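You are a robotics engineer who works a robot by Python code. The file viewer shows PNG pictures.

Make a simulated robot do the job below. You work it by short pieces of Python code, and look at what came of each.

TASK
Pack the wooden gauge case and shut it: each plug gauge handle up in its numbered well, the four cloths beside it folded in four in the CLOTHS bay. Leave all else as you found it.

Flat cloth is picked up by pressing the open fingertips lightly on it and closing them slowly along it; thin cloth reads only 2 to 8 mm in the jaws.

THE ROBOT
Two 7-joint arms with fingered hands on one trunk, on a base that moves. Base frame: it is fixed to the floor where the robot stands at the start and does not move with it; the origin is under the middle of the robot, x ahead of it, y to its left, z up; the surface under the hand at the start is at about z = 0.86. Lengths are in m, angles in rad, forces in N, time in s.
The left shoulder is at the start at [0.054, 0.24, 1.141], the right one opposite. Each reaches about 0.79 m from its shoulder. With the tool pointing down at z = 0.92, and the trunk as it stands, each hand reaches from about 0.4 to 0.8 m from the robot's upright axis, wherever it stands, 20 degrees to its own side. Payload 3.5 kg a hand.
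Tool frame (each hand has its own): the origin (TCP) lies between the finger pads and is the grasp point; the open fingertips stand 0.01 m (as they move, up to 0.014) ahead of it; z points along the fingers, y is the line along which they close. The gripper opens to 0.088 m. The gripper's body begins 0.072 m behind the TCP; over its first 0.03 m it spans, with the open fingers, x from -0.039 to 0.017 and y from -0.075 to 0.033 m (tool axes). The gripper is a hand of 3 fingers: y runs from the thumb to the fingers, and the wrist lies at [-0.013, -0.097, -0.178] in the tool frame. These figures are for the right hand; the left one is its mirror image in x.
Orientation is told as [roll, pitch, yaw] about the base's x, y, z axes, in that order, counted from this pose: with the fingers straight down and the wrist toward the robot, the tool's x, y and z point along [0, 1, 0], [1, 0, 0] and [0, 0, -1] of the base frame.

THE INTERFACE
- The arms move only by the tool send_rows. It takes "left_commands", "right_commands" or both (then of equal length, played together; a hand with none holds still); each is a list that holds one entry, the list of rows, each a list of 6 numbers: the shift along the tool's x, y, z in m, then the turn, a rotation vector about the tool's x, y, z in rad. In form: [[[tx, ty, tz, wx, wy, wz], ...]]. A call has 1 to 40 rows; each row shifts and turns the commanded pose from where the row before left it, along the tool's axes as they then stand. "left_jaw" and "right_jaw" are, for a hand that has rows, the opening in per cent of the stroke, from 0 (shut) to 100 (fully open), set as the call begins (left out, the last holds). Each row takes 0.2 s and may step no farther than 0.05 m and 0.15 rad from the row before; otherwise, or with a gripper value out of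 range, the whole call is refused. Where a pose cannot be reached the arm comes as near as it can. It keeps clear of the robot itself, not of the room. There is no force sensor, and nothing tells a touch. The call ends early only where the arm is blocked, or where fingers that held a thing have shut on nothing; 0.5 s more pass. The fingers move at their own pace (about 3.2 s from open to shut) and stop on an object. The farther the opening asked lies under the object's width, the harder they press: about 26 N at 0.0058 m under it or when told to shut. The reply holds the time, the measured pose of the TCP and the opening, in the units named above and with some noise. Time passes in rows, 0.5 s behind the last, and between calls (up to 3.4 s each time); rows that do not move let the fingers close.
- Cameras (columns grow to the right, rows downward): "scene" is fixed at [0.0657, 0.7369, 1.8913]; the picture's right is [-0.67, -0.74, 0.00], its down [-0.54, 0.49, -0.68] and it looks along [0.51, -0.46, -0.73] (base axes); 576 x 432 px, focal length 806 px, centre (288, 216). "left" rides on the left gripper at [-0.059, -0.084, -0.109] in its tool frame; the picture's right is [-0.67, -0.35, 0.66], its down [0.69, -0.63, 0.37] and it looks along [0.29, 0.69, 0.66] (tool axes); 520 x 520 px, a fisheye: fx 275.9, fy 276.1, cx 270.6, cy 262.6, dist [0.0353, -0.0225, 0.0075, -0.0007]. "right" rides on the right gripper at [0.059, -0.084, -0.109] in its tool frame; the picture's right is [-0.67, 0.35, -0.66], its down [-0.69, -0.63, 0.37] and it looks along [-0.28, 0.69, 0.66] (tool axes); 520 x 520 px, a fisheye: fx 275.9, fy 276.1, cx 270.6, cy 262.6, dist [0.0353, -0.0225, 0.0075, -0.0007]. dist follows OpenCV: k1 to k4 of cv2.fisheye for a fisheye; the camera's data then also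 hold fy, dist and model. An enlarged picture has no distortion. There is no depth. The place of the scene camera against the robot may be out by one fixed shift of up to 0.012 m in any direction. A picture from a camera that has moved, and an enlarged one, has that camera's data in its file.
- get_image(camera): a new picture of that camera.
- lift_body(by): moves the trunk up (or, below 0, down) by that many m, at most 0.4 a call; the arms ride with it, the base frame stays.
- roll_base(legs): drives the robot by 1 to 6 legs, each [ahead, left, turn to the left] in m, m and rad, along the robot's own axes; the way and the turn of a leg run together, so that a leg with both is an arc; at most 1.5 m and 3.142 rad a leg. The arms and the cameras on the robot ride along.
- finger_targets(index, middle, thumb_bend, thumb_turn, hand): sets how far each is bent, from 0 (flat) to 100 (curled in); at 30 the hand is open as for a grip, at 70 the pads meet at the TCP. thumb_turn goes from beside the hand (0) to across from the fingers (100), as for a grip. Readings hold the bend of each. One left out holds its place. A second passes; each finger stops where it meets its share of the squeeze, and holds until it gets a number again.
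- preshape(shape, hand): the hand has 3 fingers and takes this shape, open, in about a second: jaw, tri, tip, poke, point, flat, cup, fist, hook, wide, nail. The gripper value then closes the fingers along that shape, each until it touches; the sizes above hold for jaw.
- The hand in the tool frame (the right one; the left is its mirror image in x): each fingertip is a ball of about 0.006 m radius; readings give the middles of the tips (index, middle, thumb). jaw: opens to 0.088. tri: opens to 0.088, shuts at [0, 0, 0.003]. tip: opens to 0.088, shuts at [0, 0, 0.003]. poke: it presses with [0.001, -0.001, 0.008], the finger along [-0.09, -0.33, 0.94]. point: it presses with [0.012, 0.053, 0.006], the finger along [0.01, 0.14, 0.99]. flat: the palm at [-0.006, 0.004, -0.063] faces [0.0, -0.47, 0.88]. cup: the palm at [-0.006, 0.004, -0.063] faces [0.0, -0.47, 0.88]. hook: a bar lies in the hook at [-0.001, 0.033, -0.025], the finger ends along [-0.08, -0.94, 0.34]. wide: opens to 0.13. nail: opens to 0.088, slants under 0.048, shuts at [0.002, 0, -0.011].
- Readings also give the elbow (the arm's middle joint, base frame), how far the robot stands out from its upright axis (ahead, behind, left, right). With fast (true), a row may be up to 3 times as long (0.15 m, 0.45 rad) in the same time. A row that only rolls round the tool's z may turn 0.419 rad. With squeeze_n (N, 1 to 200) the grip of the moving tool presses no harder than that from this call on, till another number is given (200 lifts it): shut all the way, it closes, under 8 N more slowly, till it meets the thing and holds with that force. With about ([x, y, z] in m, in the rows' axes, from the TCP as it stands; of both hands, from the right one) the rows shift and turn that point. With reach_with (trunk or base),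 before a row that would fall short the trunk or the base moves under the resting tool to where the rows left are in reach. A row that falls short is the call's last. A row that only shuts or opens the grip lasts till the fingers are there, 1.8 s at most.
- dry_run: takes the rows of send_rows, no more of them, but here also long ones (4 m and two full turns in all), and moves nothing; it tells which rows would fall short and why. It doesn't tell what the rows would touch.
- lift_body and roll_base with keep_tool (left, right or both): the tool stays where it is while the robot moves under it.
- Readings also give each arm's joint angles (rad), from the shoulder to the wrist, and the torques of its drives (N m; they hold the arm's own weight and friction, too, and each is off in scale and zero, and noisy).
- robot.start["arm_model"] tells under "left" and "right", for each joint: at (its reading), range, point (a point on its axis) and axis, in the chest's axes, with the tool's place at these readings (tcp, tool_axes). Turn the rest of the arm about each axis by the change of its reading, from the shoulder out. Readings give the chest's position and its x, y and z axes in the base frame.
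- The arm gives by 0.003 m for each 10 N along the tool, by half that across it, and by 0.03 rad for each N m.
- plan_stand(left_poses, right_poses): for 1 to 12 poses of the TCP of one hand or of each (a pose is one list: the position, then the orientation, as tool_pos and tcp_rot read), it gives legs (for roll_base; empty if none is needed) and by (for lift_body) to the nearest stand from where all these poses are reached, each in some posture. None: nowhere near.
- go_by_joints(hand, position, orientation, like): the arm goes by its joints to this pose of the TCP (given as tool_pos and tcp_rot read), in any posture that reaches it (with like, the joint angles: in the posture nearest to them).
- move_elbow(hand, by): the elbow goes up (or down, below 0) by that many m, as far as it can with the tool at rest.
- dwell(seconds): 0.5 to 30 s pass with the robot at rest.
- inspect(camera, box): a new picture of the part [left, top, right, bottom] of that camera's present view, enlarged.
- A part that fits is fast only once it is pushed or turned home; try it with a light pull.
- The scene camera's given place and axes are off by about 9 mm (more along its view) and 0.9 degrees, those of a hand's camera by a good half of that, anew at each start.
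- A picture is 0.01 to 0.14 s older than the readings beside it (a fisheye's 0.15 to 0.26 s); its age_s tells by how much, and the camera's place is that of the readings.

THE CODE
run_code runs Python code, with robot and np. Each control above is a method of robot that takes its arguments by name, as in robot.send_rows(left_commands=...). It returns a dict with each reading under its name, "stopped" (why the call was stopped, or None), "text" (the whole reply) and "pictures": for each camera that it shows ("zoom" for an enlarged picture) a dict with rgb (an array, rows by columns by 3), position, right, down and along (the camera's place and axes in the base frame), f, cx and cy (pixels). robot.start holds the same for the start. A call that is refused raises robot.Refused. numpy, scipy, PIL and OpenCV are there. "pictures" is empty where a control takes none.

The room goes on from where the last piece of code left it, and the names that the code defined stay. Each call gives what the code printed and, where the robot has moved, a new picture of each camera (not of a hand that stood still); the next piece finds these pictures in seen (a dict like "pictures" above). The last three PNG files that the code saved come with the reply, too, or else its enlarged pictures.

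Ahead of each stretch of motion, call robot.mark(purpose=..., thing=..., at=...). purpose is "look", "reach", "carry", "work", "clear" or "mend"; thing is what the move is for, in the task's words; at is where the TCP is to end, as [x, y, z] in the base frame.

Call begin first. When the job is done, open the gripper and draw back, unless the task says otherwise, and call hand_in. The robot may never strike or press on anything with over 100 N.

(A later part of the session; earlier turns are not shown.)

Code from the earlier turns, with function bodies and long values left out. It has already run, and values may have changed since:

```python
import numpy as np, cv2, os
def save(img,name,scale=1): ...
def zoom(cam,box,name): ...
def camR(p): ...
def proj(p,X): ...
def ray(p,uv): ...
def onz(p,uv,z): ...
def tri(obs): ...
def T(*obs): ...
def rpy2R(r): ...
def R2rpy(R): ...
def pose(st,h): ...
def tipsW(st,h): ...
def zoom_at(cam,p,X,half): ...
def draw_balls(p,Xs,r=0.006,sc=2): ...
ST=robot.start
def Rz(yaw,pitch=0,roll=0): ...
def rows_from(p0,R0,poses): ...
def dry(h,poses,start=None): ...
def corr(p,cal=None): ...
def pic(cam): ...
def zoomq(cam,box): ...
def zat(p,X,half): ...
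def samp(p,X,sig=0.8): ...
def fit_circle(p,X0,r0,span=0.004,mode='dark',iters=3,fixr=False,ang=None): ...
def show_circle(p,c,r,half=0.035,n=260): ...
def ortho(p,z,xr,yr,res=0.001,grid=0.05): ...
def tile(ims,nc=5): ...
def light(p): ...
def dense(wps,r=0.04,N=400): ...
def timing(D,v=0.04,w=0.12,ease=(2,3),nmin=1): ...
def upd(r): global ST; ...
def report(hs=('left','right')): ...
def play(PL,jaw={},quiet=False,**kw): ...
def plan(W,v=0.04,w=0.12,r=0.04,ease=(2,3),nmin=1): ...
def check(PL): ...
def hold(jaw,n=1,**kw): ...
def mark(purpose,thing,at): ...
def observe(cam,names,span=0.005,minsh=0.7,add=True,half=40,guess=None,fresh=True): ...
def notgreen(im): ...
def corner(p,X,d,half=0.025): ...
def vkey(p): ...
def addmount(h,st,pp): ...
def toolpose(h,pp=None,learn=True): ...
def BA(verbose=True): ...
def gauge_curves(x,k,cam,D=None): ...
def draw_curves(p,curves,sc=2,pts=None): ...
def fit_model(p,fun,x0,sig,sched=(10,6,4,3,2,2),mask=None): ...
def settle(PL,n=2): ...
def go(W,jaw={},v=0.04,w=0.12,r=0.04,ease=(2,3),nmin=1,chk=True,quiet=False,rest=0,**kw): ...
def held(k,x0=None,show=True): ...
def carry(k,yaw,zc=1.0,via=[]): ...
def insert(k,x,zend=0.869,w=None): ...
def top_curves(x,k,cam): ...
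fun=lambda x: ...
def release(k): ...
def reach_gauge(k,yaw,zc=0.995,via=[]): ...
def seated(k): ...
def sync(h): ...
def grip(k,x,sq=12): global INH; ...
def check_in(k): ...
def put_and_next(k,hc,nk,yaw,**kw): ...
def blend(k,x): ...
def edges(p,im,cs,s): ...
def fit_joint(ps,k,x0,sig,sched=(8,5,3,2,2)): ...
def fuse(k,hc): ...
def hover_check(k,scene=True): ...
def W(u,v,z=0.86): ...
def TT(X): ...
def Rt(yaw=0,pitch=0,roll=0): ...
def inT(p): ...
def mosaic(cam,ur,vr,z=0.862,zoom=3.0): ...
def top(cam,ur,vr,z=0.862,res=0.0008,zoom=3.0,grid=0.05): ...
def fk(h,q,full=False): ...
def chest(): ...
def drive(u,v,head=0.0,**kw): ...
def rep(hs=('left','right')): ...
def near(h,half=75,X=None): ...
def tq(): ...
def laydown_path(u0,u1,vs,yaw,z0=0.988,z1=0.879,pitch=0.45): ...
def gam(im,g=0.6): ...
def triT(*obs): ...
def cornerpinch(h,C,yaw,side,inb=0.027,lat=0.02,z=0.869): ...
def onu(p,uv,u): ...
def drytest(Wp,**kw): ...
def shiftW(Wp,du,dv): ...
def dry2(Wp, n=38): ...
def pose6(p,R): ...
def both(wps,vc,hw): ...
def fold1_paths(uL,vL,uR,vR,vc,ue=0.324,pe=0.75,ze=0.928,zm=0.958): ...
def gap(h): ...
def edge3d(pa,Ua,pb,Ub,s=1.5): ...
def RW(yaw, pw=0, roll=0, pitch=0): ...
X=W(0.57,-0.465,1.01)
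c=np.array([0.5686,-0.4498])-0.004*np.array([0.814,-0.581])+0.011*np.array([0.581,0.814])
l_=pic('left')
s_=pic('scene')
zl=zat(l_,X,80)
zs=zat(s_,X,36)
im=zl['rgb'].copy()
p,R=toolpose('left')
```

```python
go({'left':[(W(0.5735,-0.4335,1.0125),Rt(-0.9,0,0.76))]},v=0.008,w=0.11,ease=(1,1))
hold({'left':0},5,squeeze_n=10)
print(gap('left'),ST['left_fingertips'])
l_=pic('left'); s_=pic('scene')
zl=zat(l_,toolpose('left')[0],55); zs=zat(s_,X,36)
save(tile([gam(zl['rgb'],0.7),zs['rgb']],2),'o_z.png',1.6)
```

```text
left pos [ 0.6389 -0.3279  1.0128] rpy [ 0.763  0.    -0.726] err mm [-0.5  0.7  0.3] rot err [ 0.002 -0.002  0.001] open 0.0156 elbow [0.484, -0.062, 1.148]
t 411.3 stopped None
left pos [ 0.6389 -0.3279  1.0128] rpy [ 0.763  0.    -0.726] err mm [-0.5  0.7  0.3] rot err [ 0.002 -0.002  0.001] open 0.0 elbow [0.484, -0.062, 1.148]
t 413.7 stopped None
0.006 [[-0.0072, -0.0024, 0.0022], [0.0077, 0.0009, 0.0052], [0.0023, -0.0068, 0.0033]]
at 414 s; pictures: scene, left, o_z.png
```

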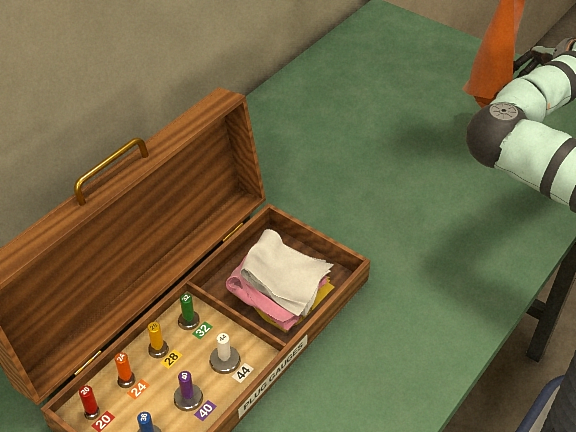

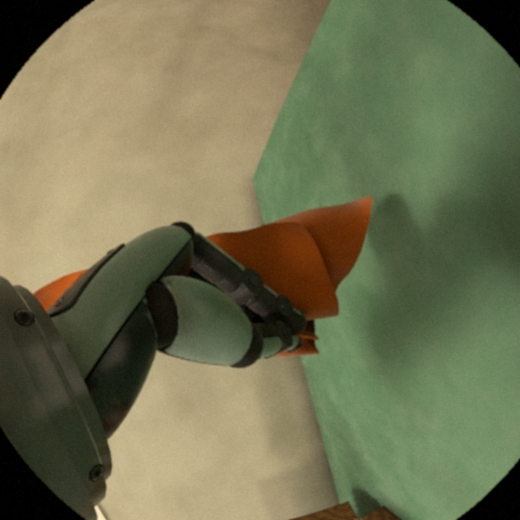

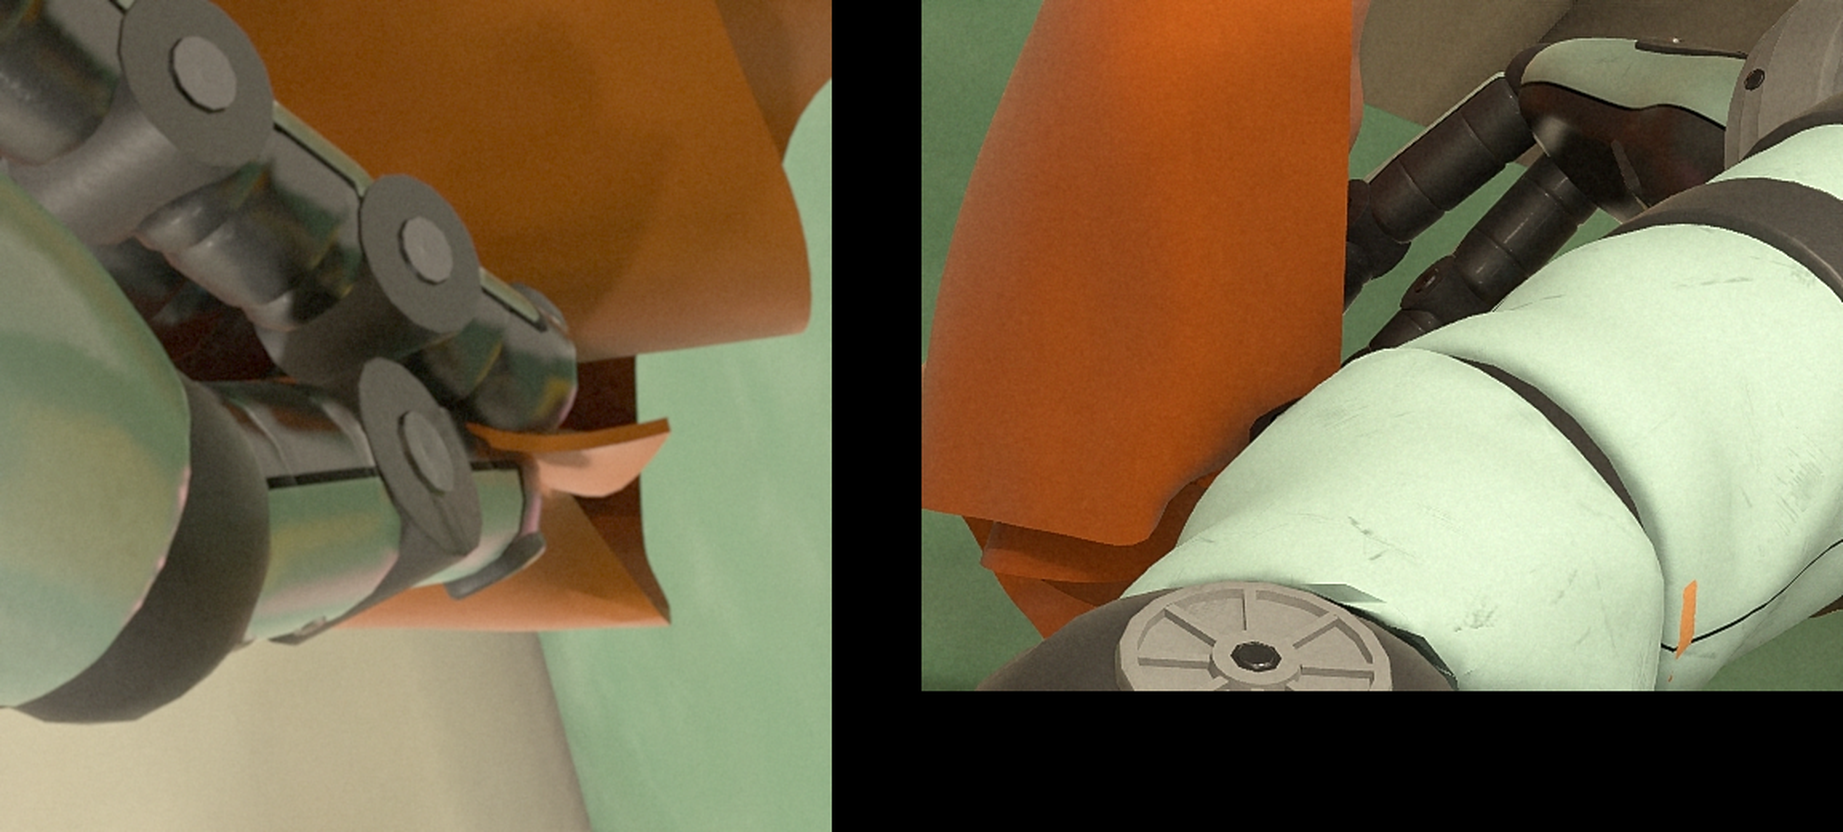

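```python
WP={'right':[(W(0.61,-0.48,1.187),Rt(-1.75),0.04),(W(0.585,-0.485,1.175),Rt(-1.05,0,-0.1),0.04),(W(0.54,-0.462,1.155),Rt(-0.3,0.1,-0.25))],
    'left':[(W(0.505,-0.42,1.047),Rt(-1.05,0,0.62),0.04),(W(0.49,-0.335,1.105),Rt(-1.45,0,0.25),0.04),(W(0.54,-0.252,1.155),RW(-1.8,0.2))]}
PL=plan(WP,v=0.02,w=0.10,ease=(2,3))
print([round(np.linalg.norm(a[0]-b[0]),3) for a,b in zip(PL['left'],PL['right'])])
ok=check(PL); print(ok)
if ok and max(np.linalg.norm(a[0]-b[0]) for a,b in zip(PL['left'],PL['right']))<0.214:
    mark('work','orange cloth',W(0.54,-0.252,1.155))
    play(settle(PL,3))
    print(gap('left'),gap('right'))
    l_=pic('left'); r_=pic('right'); s_=pic('scene')
    X=W(0.54,-0.357,1.05)
    save(tile([zat(l_,X,200)['rgb'],zat(r_,X,200)['rgb'],zat(s_,X,80)['rgb']],3),'o_hang.png',1.1)
```

```text
[np.float64(0.178), np.float64(0.177), np.float64(0.176), np.float64(0.179), np.float64(0.181), np.float64(0.182), np.float64(0.18), np.float64(0.179), np.float64(0.18), np.float64(0.182), np.float64(0.184), np.float64(0.187), np.float64(0.188), np.float64(0.188), np.float64(0.187), np.float64(0.188), np.float64(0.191), np.float64(0.195), np.float64(0.2), np.float64(0.205), np.float64(0.208), np.float64(0.21)]
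DRY: left hand would fall short: row 22 (row 22: joint 5 at its end (1 is at the shoulder); short by 0.003 m and 0.017 rad; another posture of the arm reaches the last pose; with reach_with the robot looks for a place from which the rows are in reach)
left fingertips at the last pose, as now bent (base frame): [[0.568, -0.152, 1.154], [0.582, -0.157, 1.148], [0.577, -0.15, 1.151]]
right fingertips at the last pose, as now bent (base frame): [[0.613, -0.361, 1.152], [0.605, -0.37, 1.156], [0.604, -0.361, 1.154]]
False
at 415 s; pictures: scene
```

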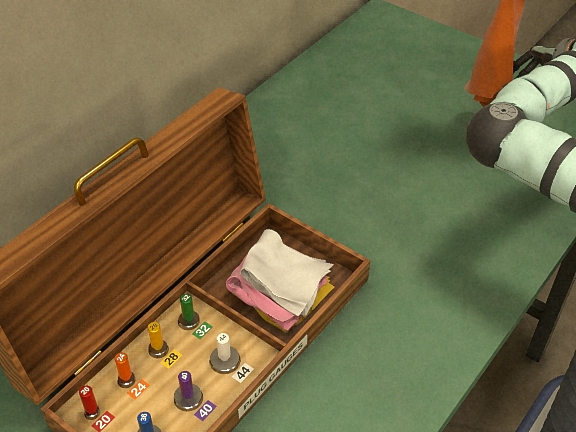

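```python
WP={'right':[(W(0.61,-0.48,1.187),Rt(-1.75),0.04),(W(0.585,-0.485,1.172),Rt(-1.05,0,-0.1),0.04),(W(0.54,-0.462,1.14),Rt(-0.3,0.1,-0.25))],
    'left':[(W(0.505,-0.42,1.047),Rt(-1.05,0,0.62),0.04),(W(0.49,-0.335,1.10),Rt(-1.42,0,0.25),0.04),(W(0.54,-0.252,1.14),RW(-1.68,0.15))]}
PL=plan(WP,v=0.02,w=0.10,ease=(2,3))
dm=max(np.linalg.norm(a[0]-b[0]) for a,b in zip(PL['left'],PL['right']))
ok=check(PL); print(ok,dm)
if ok and dm<0.214:
    mark('work','orange cloth',W(0.54,-0.252,1.14))
    play(settle(PL,3))
    print(gap('left'),gap('right'))
    l_=pic('left'); r_=pic('right'); s_=pic('scene')
    X=W(0.54,-0.357,1.04)
    save(tile([zat(l_,X,200)['rgb'],zat(r_,X,200)['rgb'],zat(s_,X,80)['rgb']],3),'o_hang.png',1.1)
```

```text
True 0.21000000000000002
right pos [ 0.61   -0.3613  1.1403] rpy [-0.25   0.103 -0.129] err mm [-1.3  1.1  0.3] rot err [ 0.     0.003 -0.002] open 0.0 elbow [0.457, -0.59, 1.397]
left pos [ 0.5754 -0.1546  1.1398] rpy [-0.145 -0.019 -1.51 ] err mm [ 0.1  0.9 -0.2] rot err [-0.002 -0.004 -0.004] open 0.0 elbow [0.413, 0.104, 1.168]
t 419.7 stopped None
0.0047 0.0057
at 420 s; pictures: scene, right, left, o_hang.png
```

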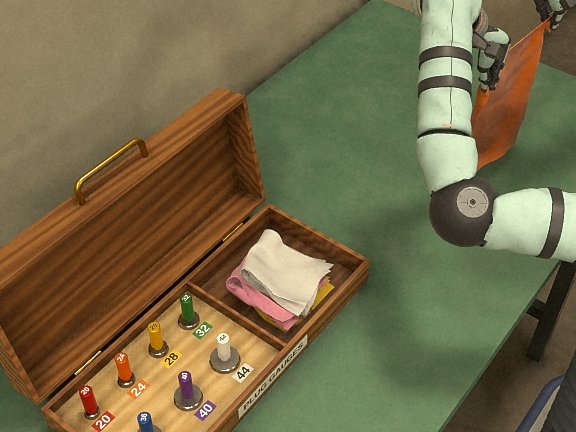

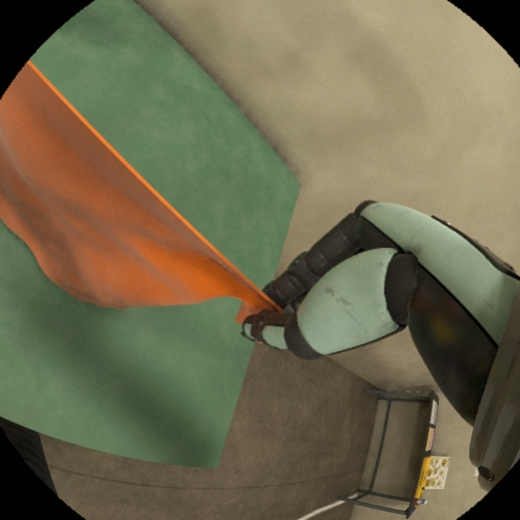

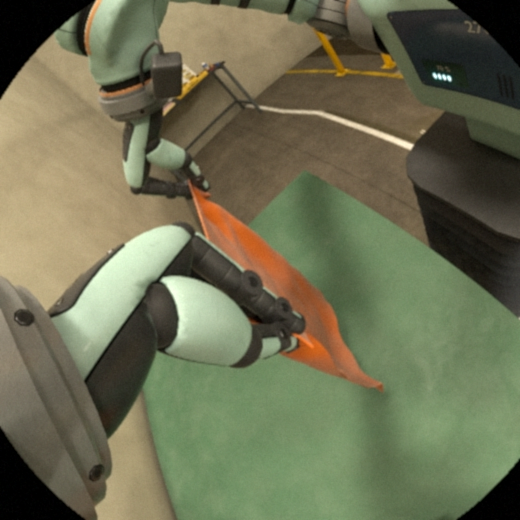

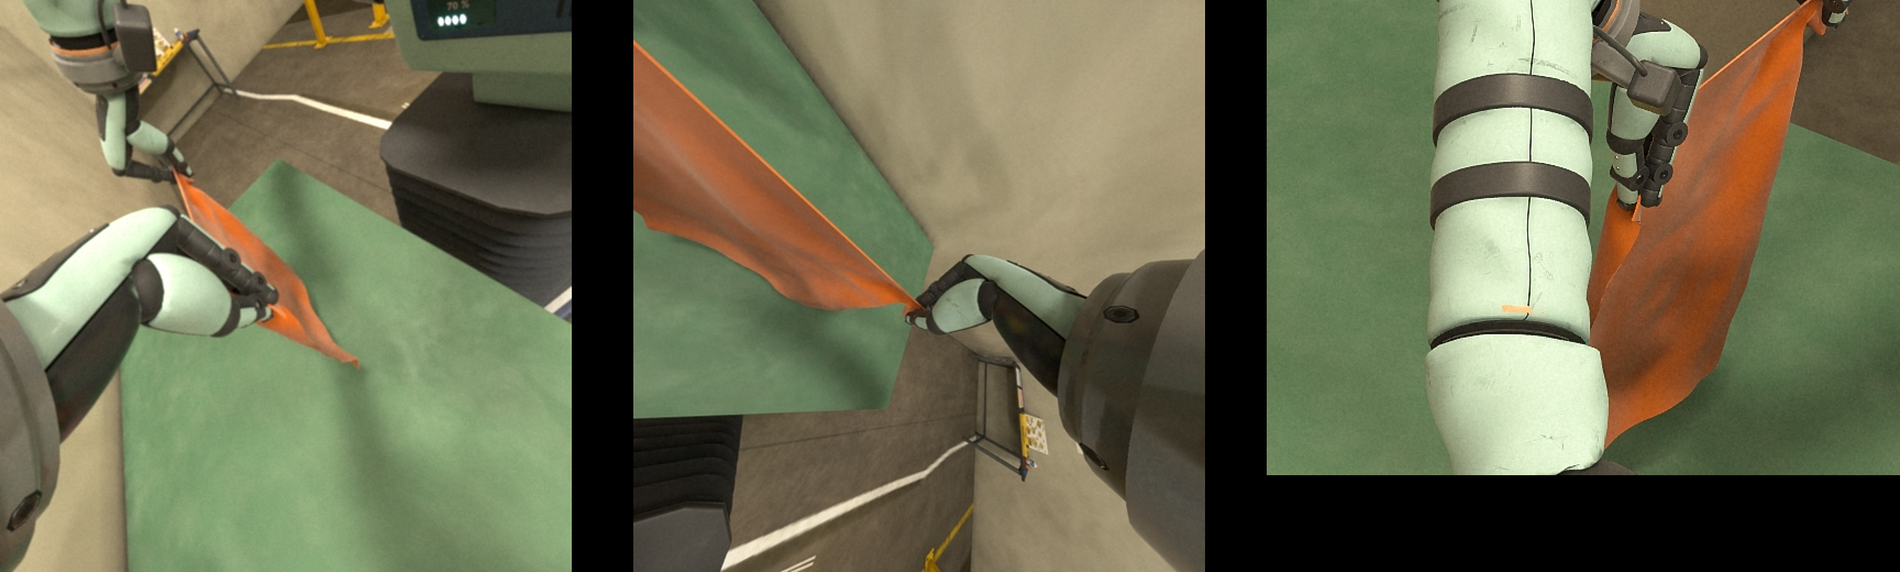

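```python
l_=pic('left'); r_=pic('right'); s_=pic('scene')
zl=zoomq('left',[270,265,400,395]); zr=zoomq('right',[0,150,200,350]); zs=zoomq('scene',[420,10,576,190])
zg=zoomq('left',[165,160,255,250]); zg2=near('right',55); zg3=near('left',55)
save(tile([zl['rgb'],zr['rgb'],zs['rgb']],3),'o_z.png',1.12)
save(tile([zg['rgb'],zg2['rgb'],zg3['rgb']],3),'o_g.png',1.2)
print(zs['rgb'].shape)
```

```text
(432, 576, 3)
at 420 s; pictures: o_z.png, o_g.png
```

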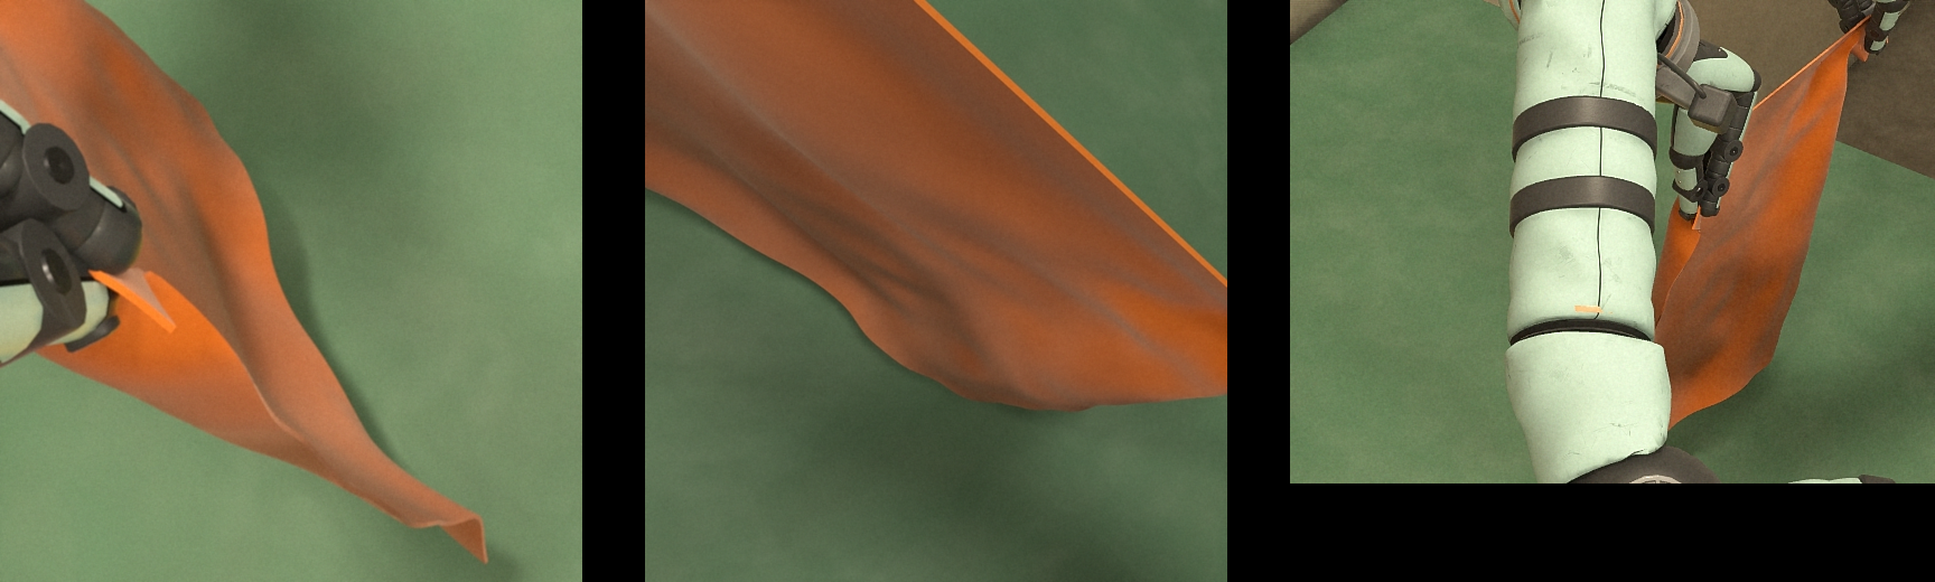

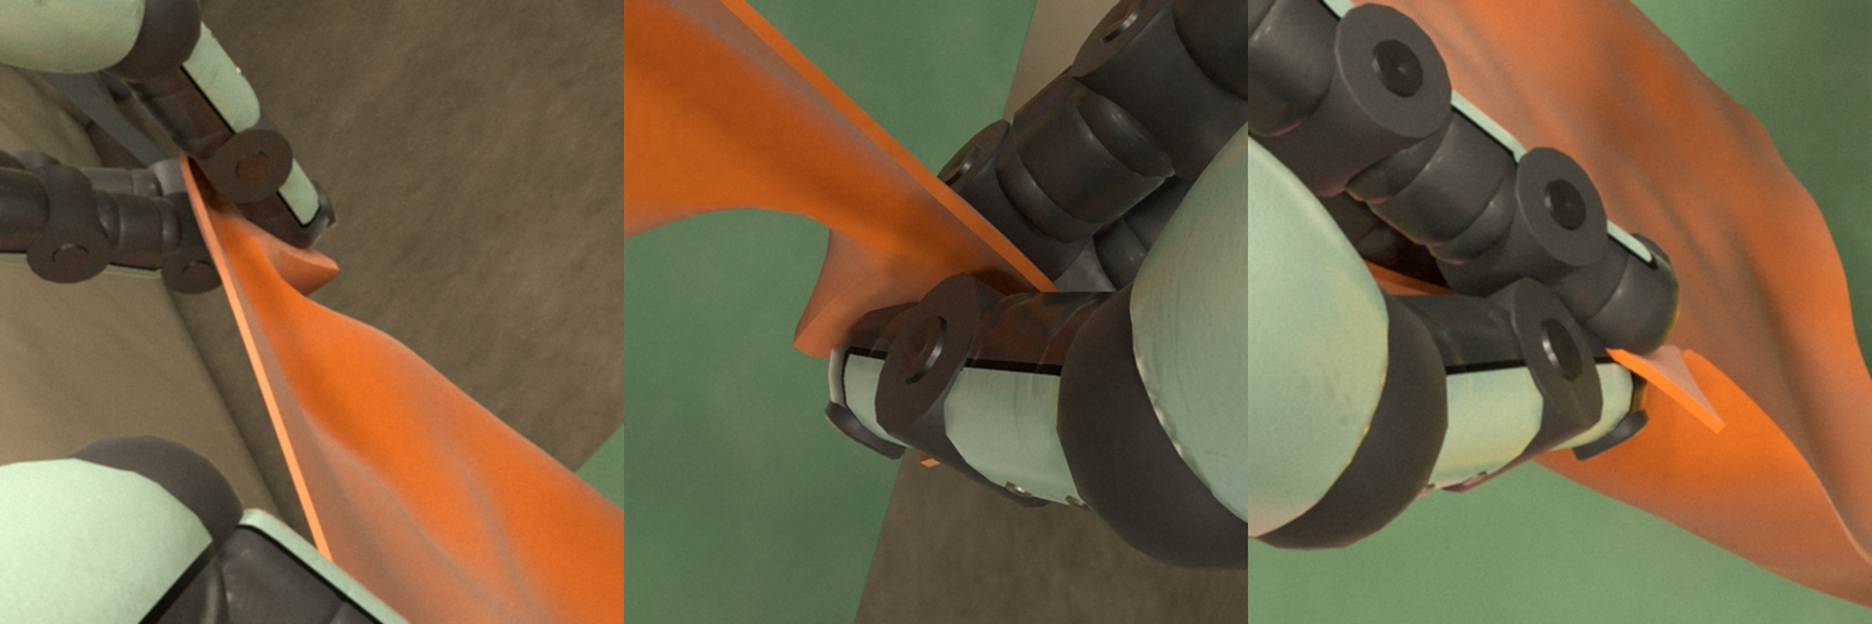

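```python
def front(cam,u0,vr,zr_,res=0.0008):
    b=pic(cam); q=inT(b)
    vs=np.arange(vr[1],vr[0],-res); zs_=np.arange(zr_[1],zr_[0],-res); V,Z=np.meshgrid(vs,zs_)
    U=(proj(q,np.stack([np.full_like(V,u0),V,Z],-1))-0.5).astype(np.float32)
    im=cv2.remap(np.ascontiguousarray(b['rgb']),U[...,0],U[...,1],cv2.INTER_CUBIC); o=im.copy()
    for z in np.arange(np.ceil(zr_[0]/0.05)*0.05,zr_[1],0.05):
        r=int((zr_[1]-z)/res); cv2.line(o,(0,r),(im.shape[1],r),(255,255,255),1); cv2.putText(im,f'{z:.2f}',(2,r-2),0,0.4,(0,255,255),1); cv2.putText(o,f'{z:.2f}',(2,r-2),0,0.4,(0,255,255),1)
    for v in np.arange(np.ceil(vr[0]/0.05)*0.05,vr[1],0.05):
        c=int((vr[1]-v)/res); cv2.line(o,(c,0),(c,im.shape[0]),(255,255,255),1); cv2.putText(im,f'{v:.2f}',(c+1,12),0,0.4,(0,255,255),1); cv2.putText(o,f'{v:.2f}',(c+1,12),0,0.4,(0,255,255),1)
    return cv2.addWeighted(o,0.3,im,0.7,0)
save(tile([front(c,0.545,(-0.54,-0.18),(0.84,1.19)) for c in ('scene','right','left')],3),'o_front.png',1.4)
print(triT((zl,(487,562),1.12),(zs,(1666-1290,432),1.12)))
for c in ('left','right','scene'): print(inT(pic(c))['position'].round(3))
```

```text
(array([ 0.531, -0.22 ,  0.992]), array([12.3, 12.3]))
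[ 0.507 -0.165  1.26 ]
[ 0.495 -0.364  1.235]
[0.182 0.724 1.894]
at 420 s; pictures: o_front.png
```

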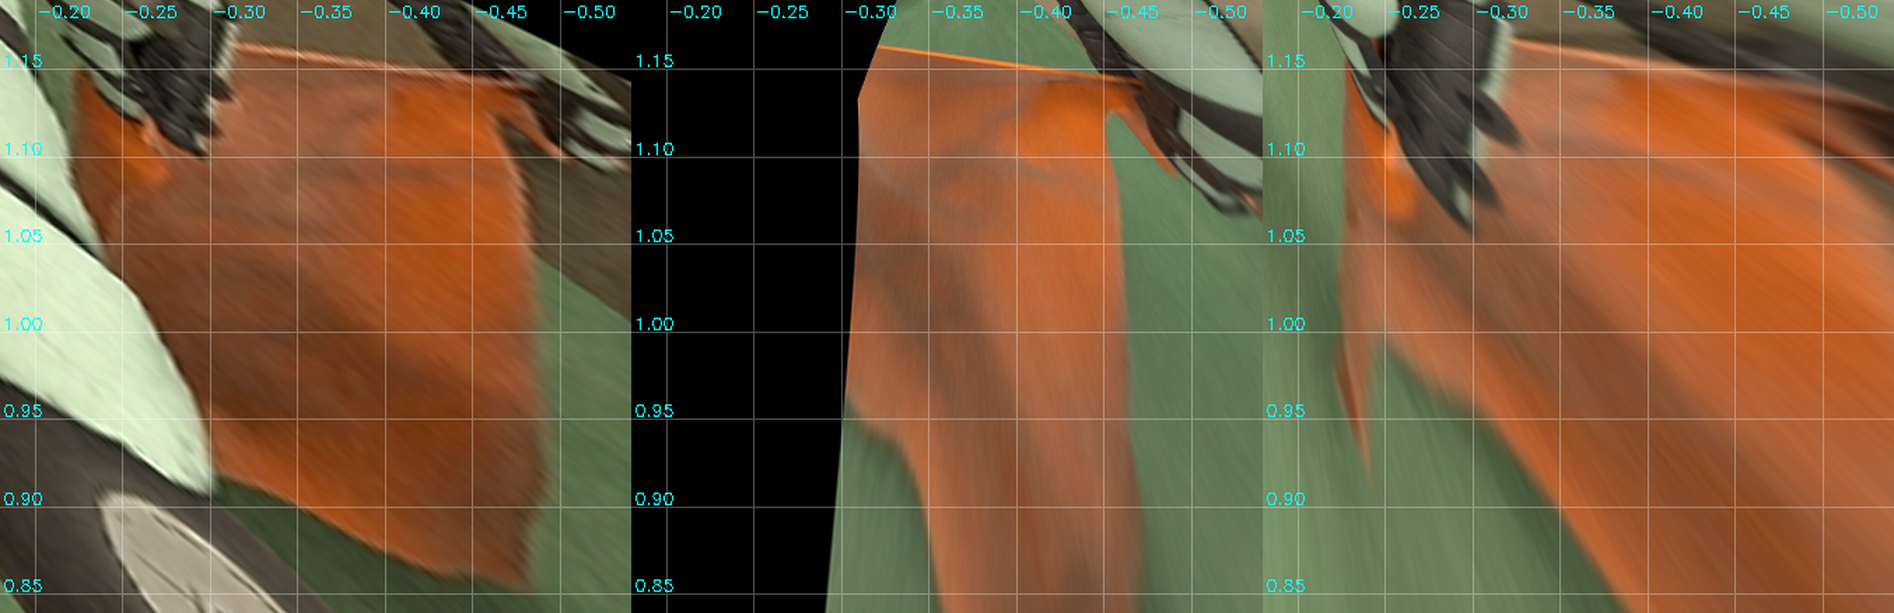

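```python
WP={'right':[(W(0.42,-0.461,1.135),RW(-0.28,0.45,-0.22),0.05),(W(0.33,-0.46,1.09),RW(-0.25,0.7,-0.2),0.02),(W(0.322,-0.46,1.055),RW(-0.25,0.72,-0.2))],
    'left':[(W(0.42,-0.251,1.135),RW(-1.6,0.3),0.05),(W(0.33,-0.25,1.09),RW(-1.6,0.45),0.02),(W(0.322,-0.25,1.055),RW(-1.6,0.45))]}
PL=plan(WP,v=0.03,w=0.10,ease=(2,3))
ds=[np.linalg.norm(a[0]-b[0]) for a,b in zip(PL['left'],PL['right'])]
ok=check(PL); print(ok,min(ds),max(ds))
if ok and max(ds)<0.214:
    mark('work','orange cloth',W(0.645,-0.25,0.88))
    play(settle(PL,3))
    print(gap('left'),gap('right'))
    l_=pic('left'); r_=pic('right'); s_=pic('scene')
    zl=zat(l_,W(0.325,-0.36,0.90),110); zr=zat(r_,W(0.325,-0.40,0.90),120)
    save(tile([zl['rgb'],zr['rgb'],zat(s_,W(0.325,-0.3,0.92),80)['rgb']],3),'o_hang.png',1.1)
```

```text
True 0.20999999999999994 0.2100000000000001
right pos [ 0.3946 -0.3961  1.0549] rpy [-0.412  0.695 -0.152] err mm [-1.6  1.8 -0.1] rot err [0.002 0.002 0.002] open 0.0 elbow [0.487, -0.601, 1.364]
left pos [ 0.3595 -0.1897  1.0546] rpy [-0.447 -0.014 -1.428] err mm [-0.7  1.3 -0.4] rot err [-0.001 -0.003 -0.003] open 0.0 elbow [0.329, 0.17, 1.112]
t 423.1 stopped None
0.0047 0.0061
at 423 s; pictures: scene, right, left, o_hang.png
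```

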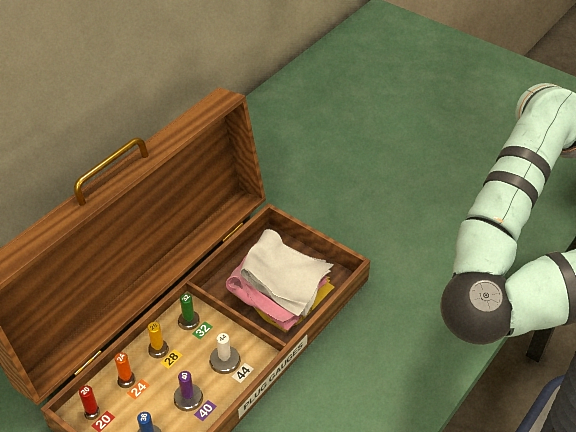

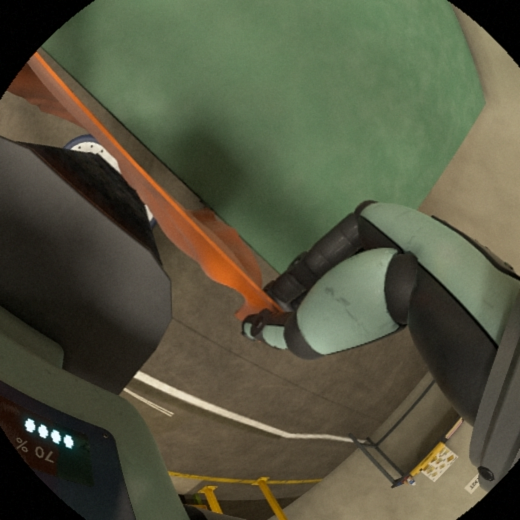

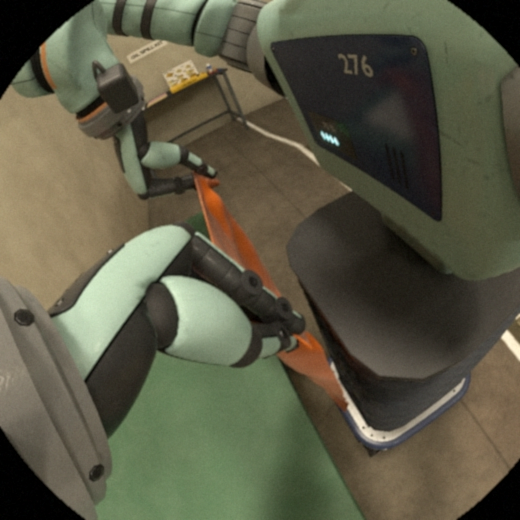

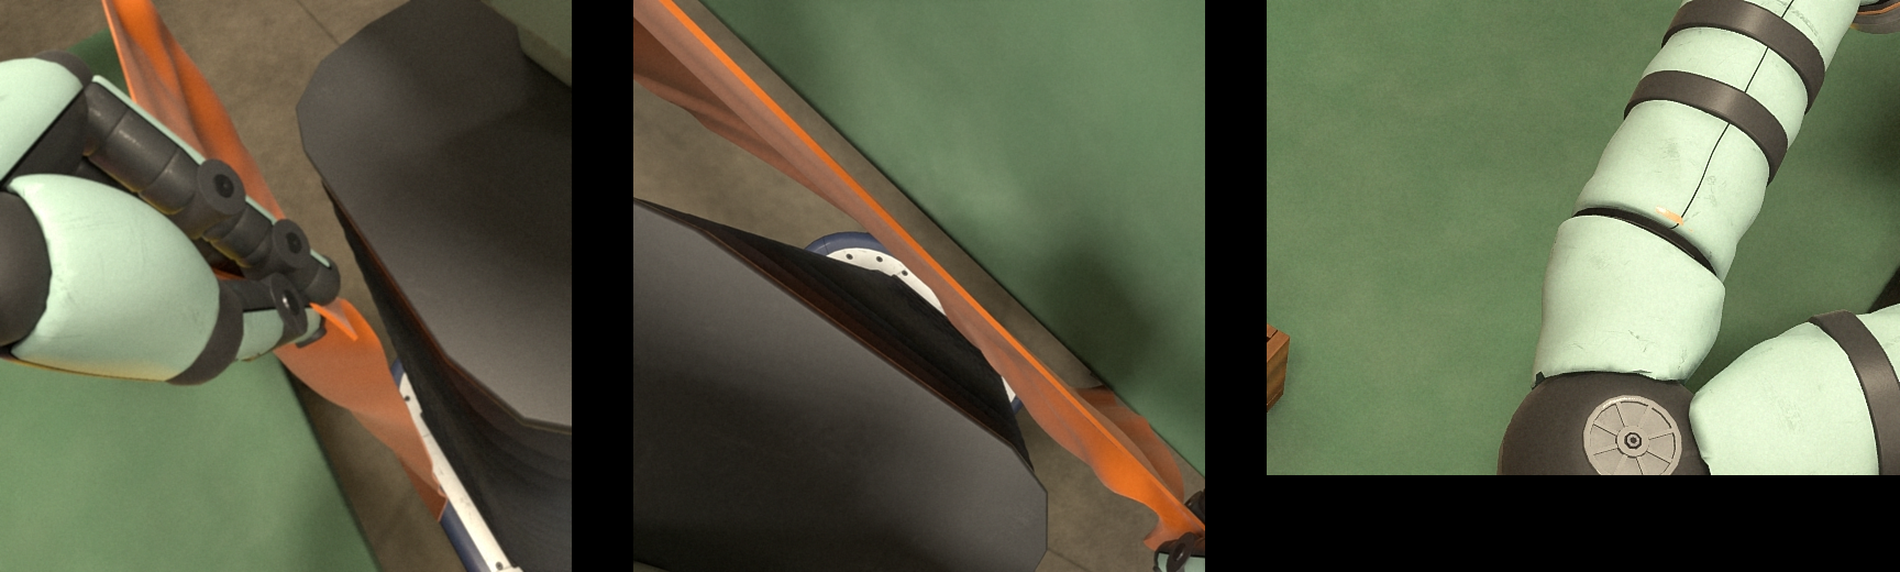

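```python
zr=zoomq('right',[165,190,295,320])
save(gam(zr['rgb'],0.75),'o_z.png',1.9)
q=inT(zr); print(q['position'].round(3))
```

```text
[ 0.337 -0.365  1.163]
at 424 s; pictures: o_z.png
```

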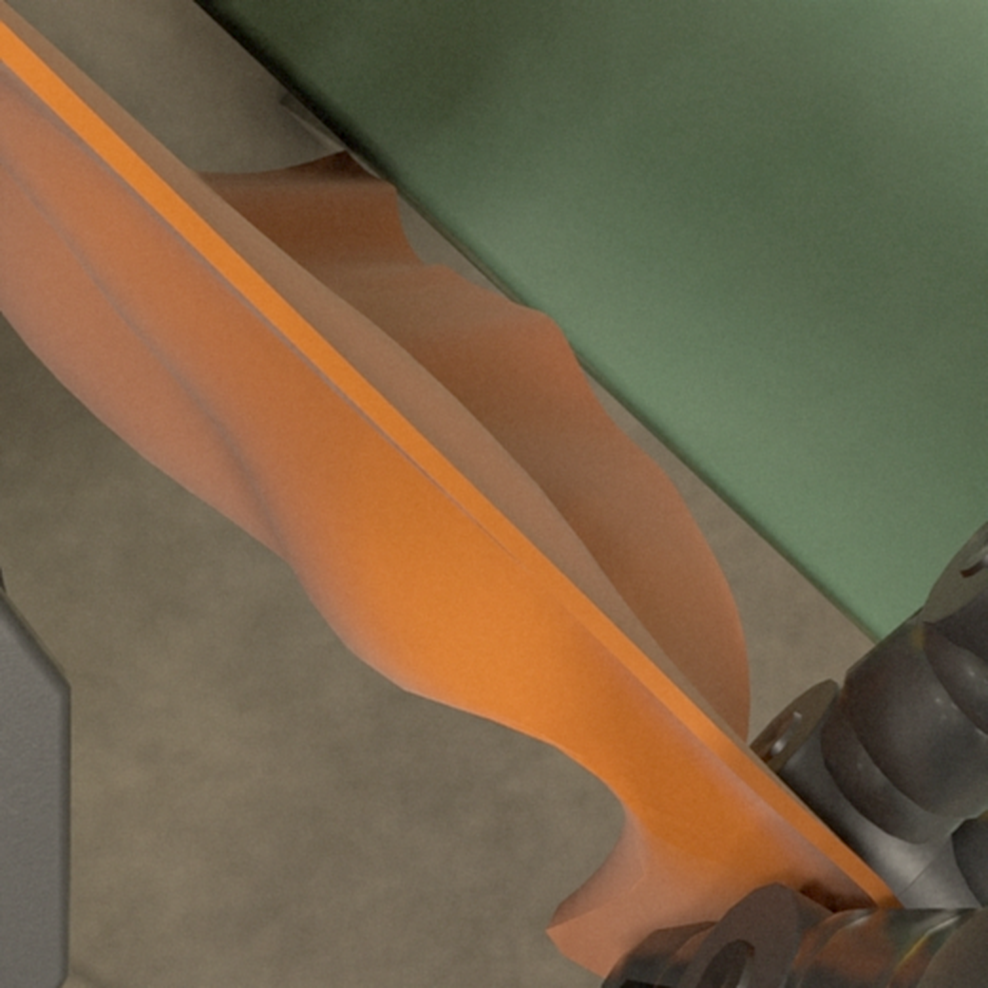

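```python
pth=[(0.37,1.056,0.012,0.02),(0.46,1.025,0.024,0.04),(0.55,0.955,0.028,0.04),(0.605,0.908,0.028,0.02),(0.645,0.884,0.028,0)]
oR=[RW(-0.25,0.72,-0.2),RW(-0.28,0.68,-0.2),RW(-0.33,0.62,-0.18),RW(-0.37,0.58,-0.16),RW(-0.4,0.55,-0.15)]
oL=[RW(-1.6,0.45),RW(-1.65,0.42),RW(-1.75,0.38),RW(-1.82,0.35),RW(-1.88,0.32)]
WP={'right':[(W(u,-0.46+d,z),R_,r) for (u,z,d,r),R_ in zip(pth,oR)],'left':[(W(u,-0.25+d,z),R_,r) for (u,z,d,r),R_ in zip(pth,oL)]}
PL=plan(WP,v=0.025,w=0.10,ease=(3,3))
ds=[np.linalg.norm(a[0]-b[0]) for a,b in zip(PL['left'],PL['right'])]
ok=check(PL); print(ok,min(ds),max(ds))
if ok and max(ds)<0.214:
    play(settle(PL,2))
    print(gap('left'),gap('right'))
    ur,vr=(0.35,0.70),(-0.52,-0.15)
    save(tile([top(c,ur,vr) for c in ('left','right','scene')],3),'o_top.png',1.35)
```

```text
True 0.2099999999999999 0.21000000000000002
right pos [ 0.7088 -0.3143  0.8849] rpy [-0.386  0.506 -0.293] err mm [-0.8  0.5  0.9] rot err [-0.     0.004 -0.004] open 0.0 elbow [0.55, -0.465, 1.2]
left pos [ 0.6754 -0.1067  0.8832] rpy [-0.305 -0.098 -1.693] err mm [ 1.9  1.2 -0.8] rot err [-0.002 -0.001 -0.   ] open 0.0 elbow [0.465, -0.015, 1.079]
t 429.1 stopped None
0.0047 0.0052
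at 429 s; pictures: scene, right, left, o_top.png
```

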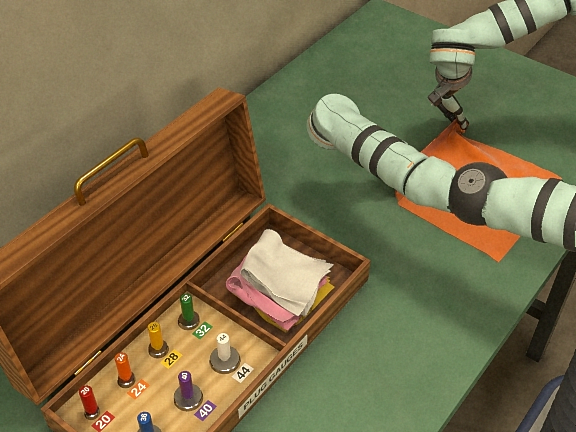

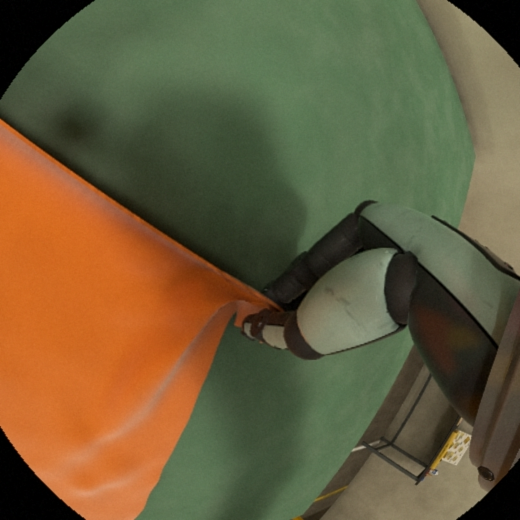

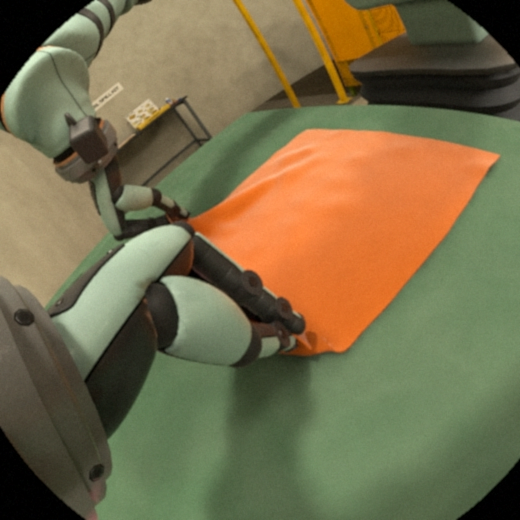

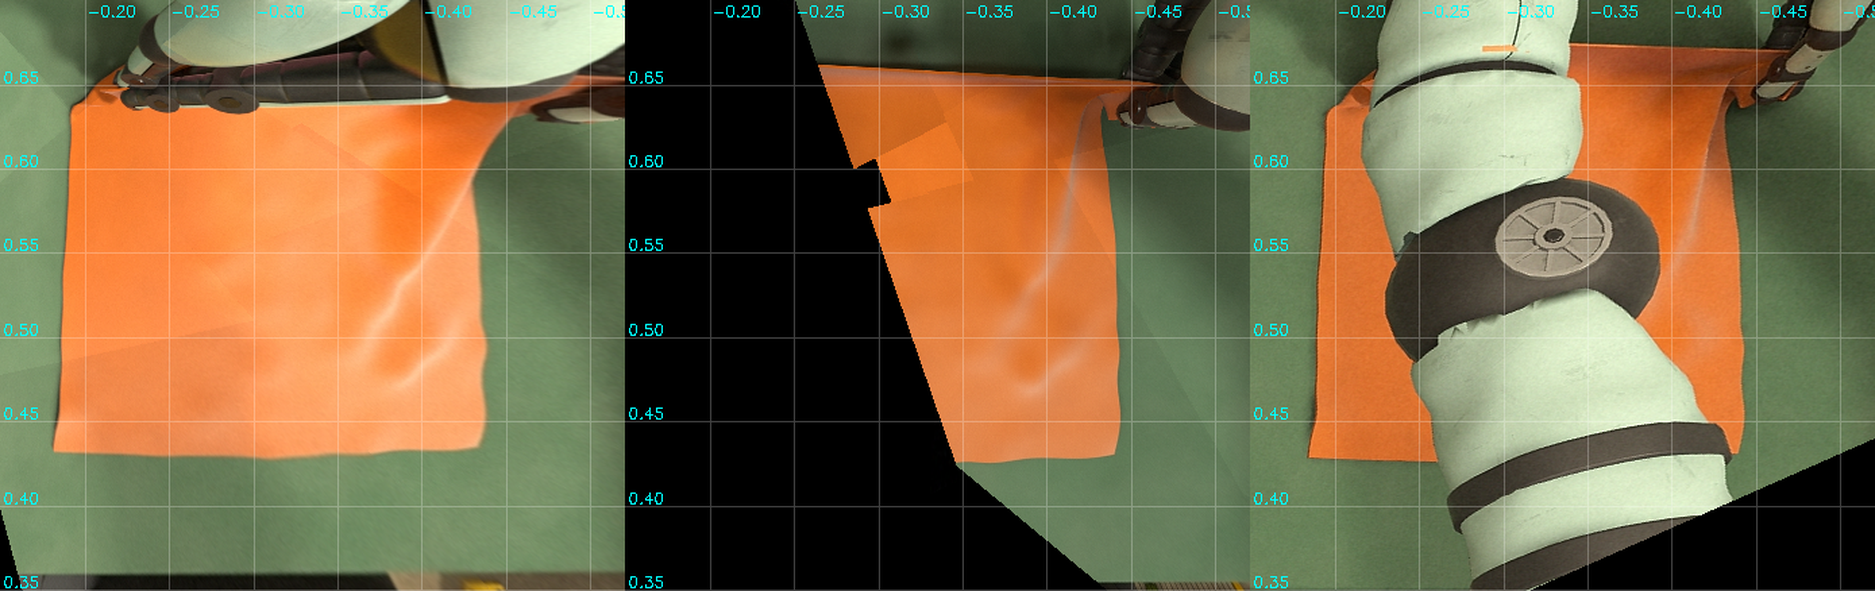

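```python
mark('clear','orange cloth',W(0.69,-0.225,0.91))
WP1={'left':[(W(0.668,-0.223,0.887),RW(-1.8,0.3),0.012),(W(0.692,-0.226,0.915),RW(-1.65,0.2))],'right':[(W(0.668,-0.432,0.889),RW(-0.38,0.5,-0.12),0.012),(W(0.692,-0.432,0.917),RW(-0.3,0.35,-0.08))]}
ok=check(plan(WP1,v=0.018,ease=(2,0))); print(ok)
if ok:
    hold({'left':30,'right':30},4)
    go(WP1,v=0.018,ease=(2,0))
    mark('reach','orange cloth',W(0.56,-0.21,0.8685))
    go({'left':[(W(0.68,-0.225,0.965),Rt(-1.15,0.05),0.03),(W(0.565,-0.212,0.955),Rt(-0.05,0.0))],'right':[(W(0.68,-0.428,0.965),Rt(-0.2,0.2),0.03),(W(0.565,-0.416,0.955),Rt(0,0.01))]},jaw={'left':52,'right':52},v=0.035,w=0.14,ease=(0,3),rest=2)
    ur,vr=(0.39,0.73),(-0.49,-0.14)
    save(tile([top(c,ur,vr) for c in ('left','right','scene')],3),'o_top.png',1.45)
```

```text
DRY: left hand would fall short: row 2 (row 2: the arm is stretched; short by 0.007 m and 0.017 rad; another posture of the arm reaches the last pose; with reach_with the robot looks for a place from which the rows are in reach)
left fingertips at the last pose, as now bent (base frame): [[0.714, -0.101, 0.915], [0.728, -0.107, 0.907], [0.723, -0.098, 0.911]]
right fingertips at the last pose, as now bent (base frame): [[0.757, -0.305, 0.914], [0.75, -0.316, 0.919], [0.748, -0.306, 0.918]]
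False
at 429 s; pictures: scene
```

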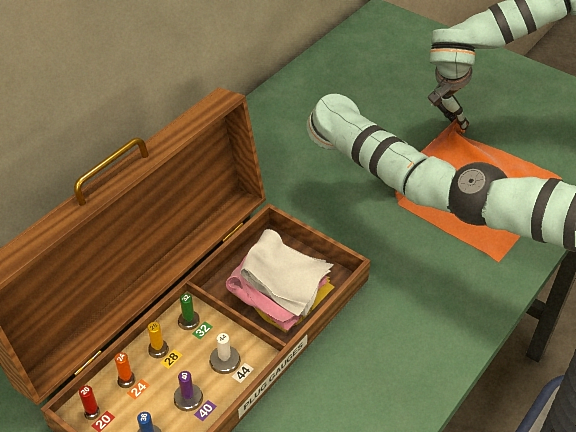

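```python
WP1={'left':[(W(0.668,-0.223,0.887),RW(-1.75,0.15),0.012),(W(0.69,-0.226,0.913),RW(-1.58,0.02))],'right':[(W(0.668,-0.432,0.889),RW(-0.38,0.5,-0.12),0.012),(W(0.692,-0.432,0.917),RW(-0.3,0.35,-0.08))]}
ok=check(plan(WP1,v=0.018,ease=(2,0))); print(ok)
if ok:
    mark('clear','orange cloth',W(0.69,-0.226,0.913))
    hold({'left':30,'right':30},4)
    go(WP1,v=0.018,ease=(2,0))
    mark('reach','orange cloth',W(0.56,-0.21,0.8685))
    go({'left':[(W(0.68,-0.225,0.965),Rt(-1.1,0.03),0.03),(W(0.565,-0.212,0.955),Rt(-0.05,0.0))],'right':[(W(0.68,-0.428,0.965),Rt(-0.2,0.2),0.03),(W(0.565,-0.416,0.955),Rt(0,0.01))]},jaw={'left':52,'right':52},v=0.035,w=0.14,ease=(0,3),rest=2)
    ur,vr=(0.39,0.73),(-0.49,-0.14)
    save(tile([top(c,ur,vr) for c in ('left','right','scene')],3),'o_top.png',1.45)
```

```text
True
left pos [ 0.6754 -0.1067  0.8832] rpy [-0.305 -0.099 -1.695] err mm [ 1.9  1.2 -0.8] rot err [-0.003 -0.    -0.002] open 0.0259 elbow [0.465, -0.015, 1.079]
right pos [ 0.7089 -0.3144  0.8849] rpy [-0.384  0.506 -0.293] err mm [-0.7  0.4  0.9] rot err [ 0.001  0.003 -0.005] open 0.0259 elbow [0.55, -0.465, 1.2]
t 431.0 stopped None
left pos [ 0.7188 -0.1039  0.9127] rpy [-0.019 -0.005 -1.412] err mm [ 0.2  0.2 -0.3] rot err [-0.005 -0.002 -0.005] open 0.0259 elbow [0.434, 0.047, 1.061]
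right pos [ 0.7555 -0.3065  0.9174] rpy [-0.19   0.339 -0.147] err mm [-0.4  0.2  0.4] rot err [-0.002  0.006 -0.001] open 0.0262 elbow [0.553, -0.491, 1.223]
t 432.9 stopped None
left pos [ 0.5923 -0.1121  0.9542] rpy [-0.003  0.     0.124] err mm [-0.7 -0.3 -0.8] rot err [-0.003 -0.     0.001] open 0.0444 elbow [0.365, 0.144, 1.098]
right pos [ 0.6277 -0.3128  0.9558] rpy [-0.005  0.01   0.173] err mm [-0.4 -0.   0.8] rot err [-0.005 -0.001  0.   ] open 0.0444 elbow [0.529, -0.574, 1.306]
t 436.2 stopped None
at 436 s; pictures: scene, right, left, o_top.png
```

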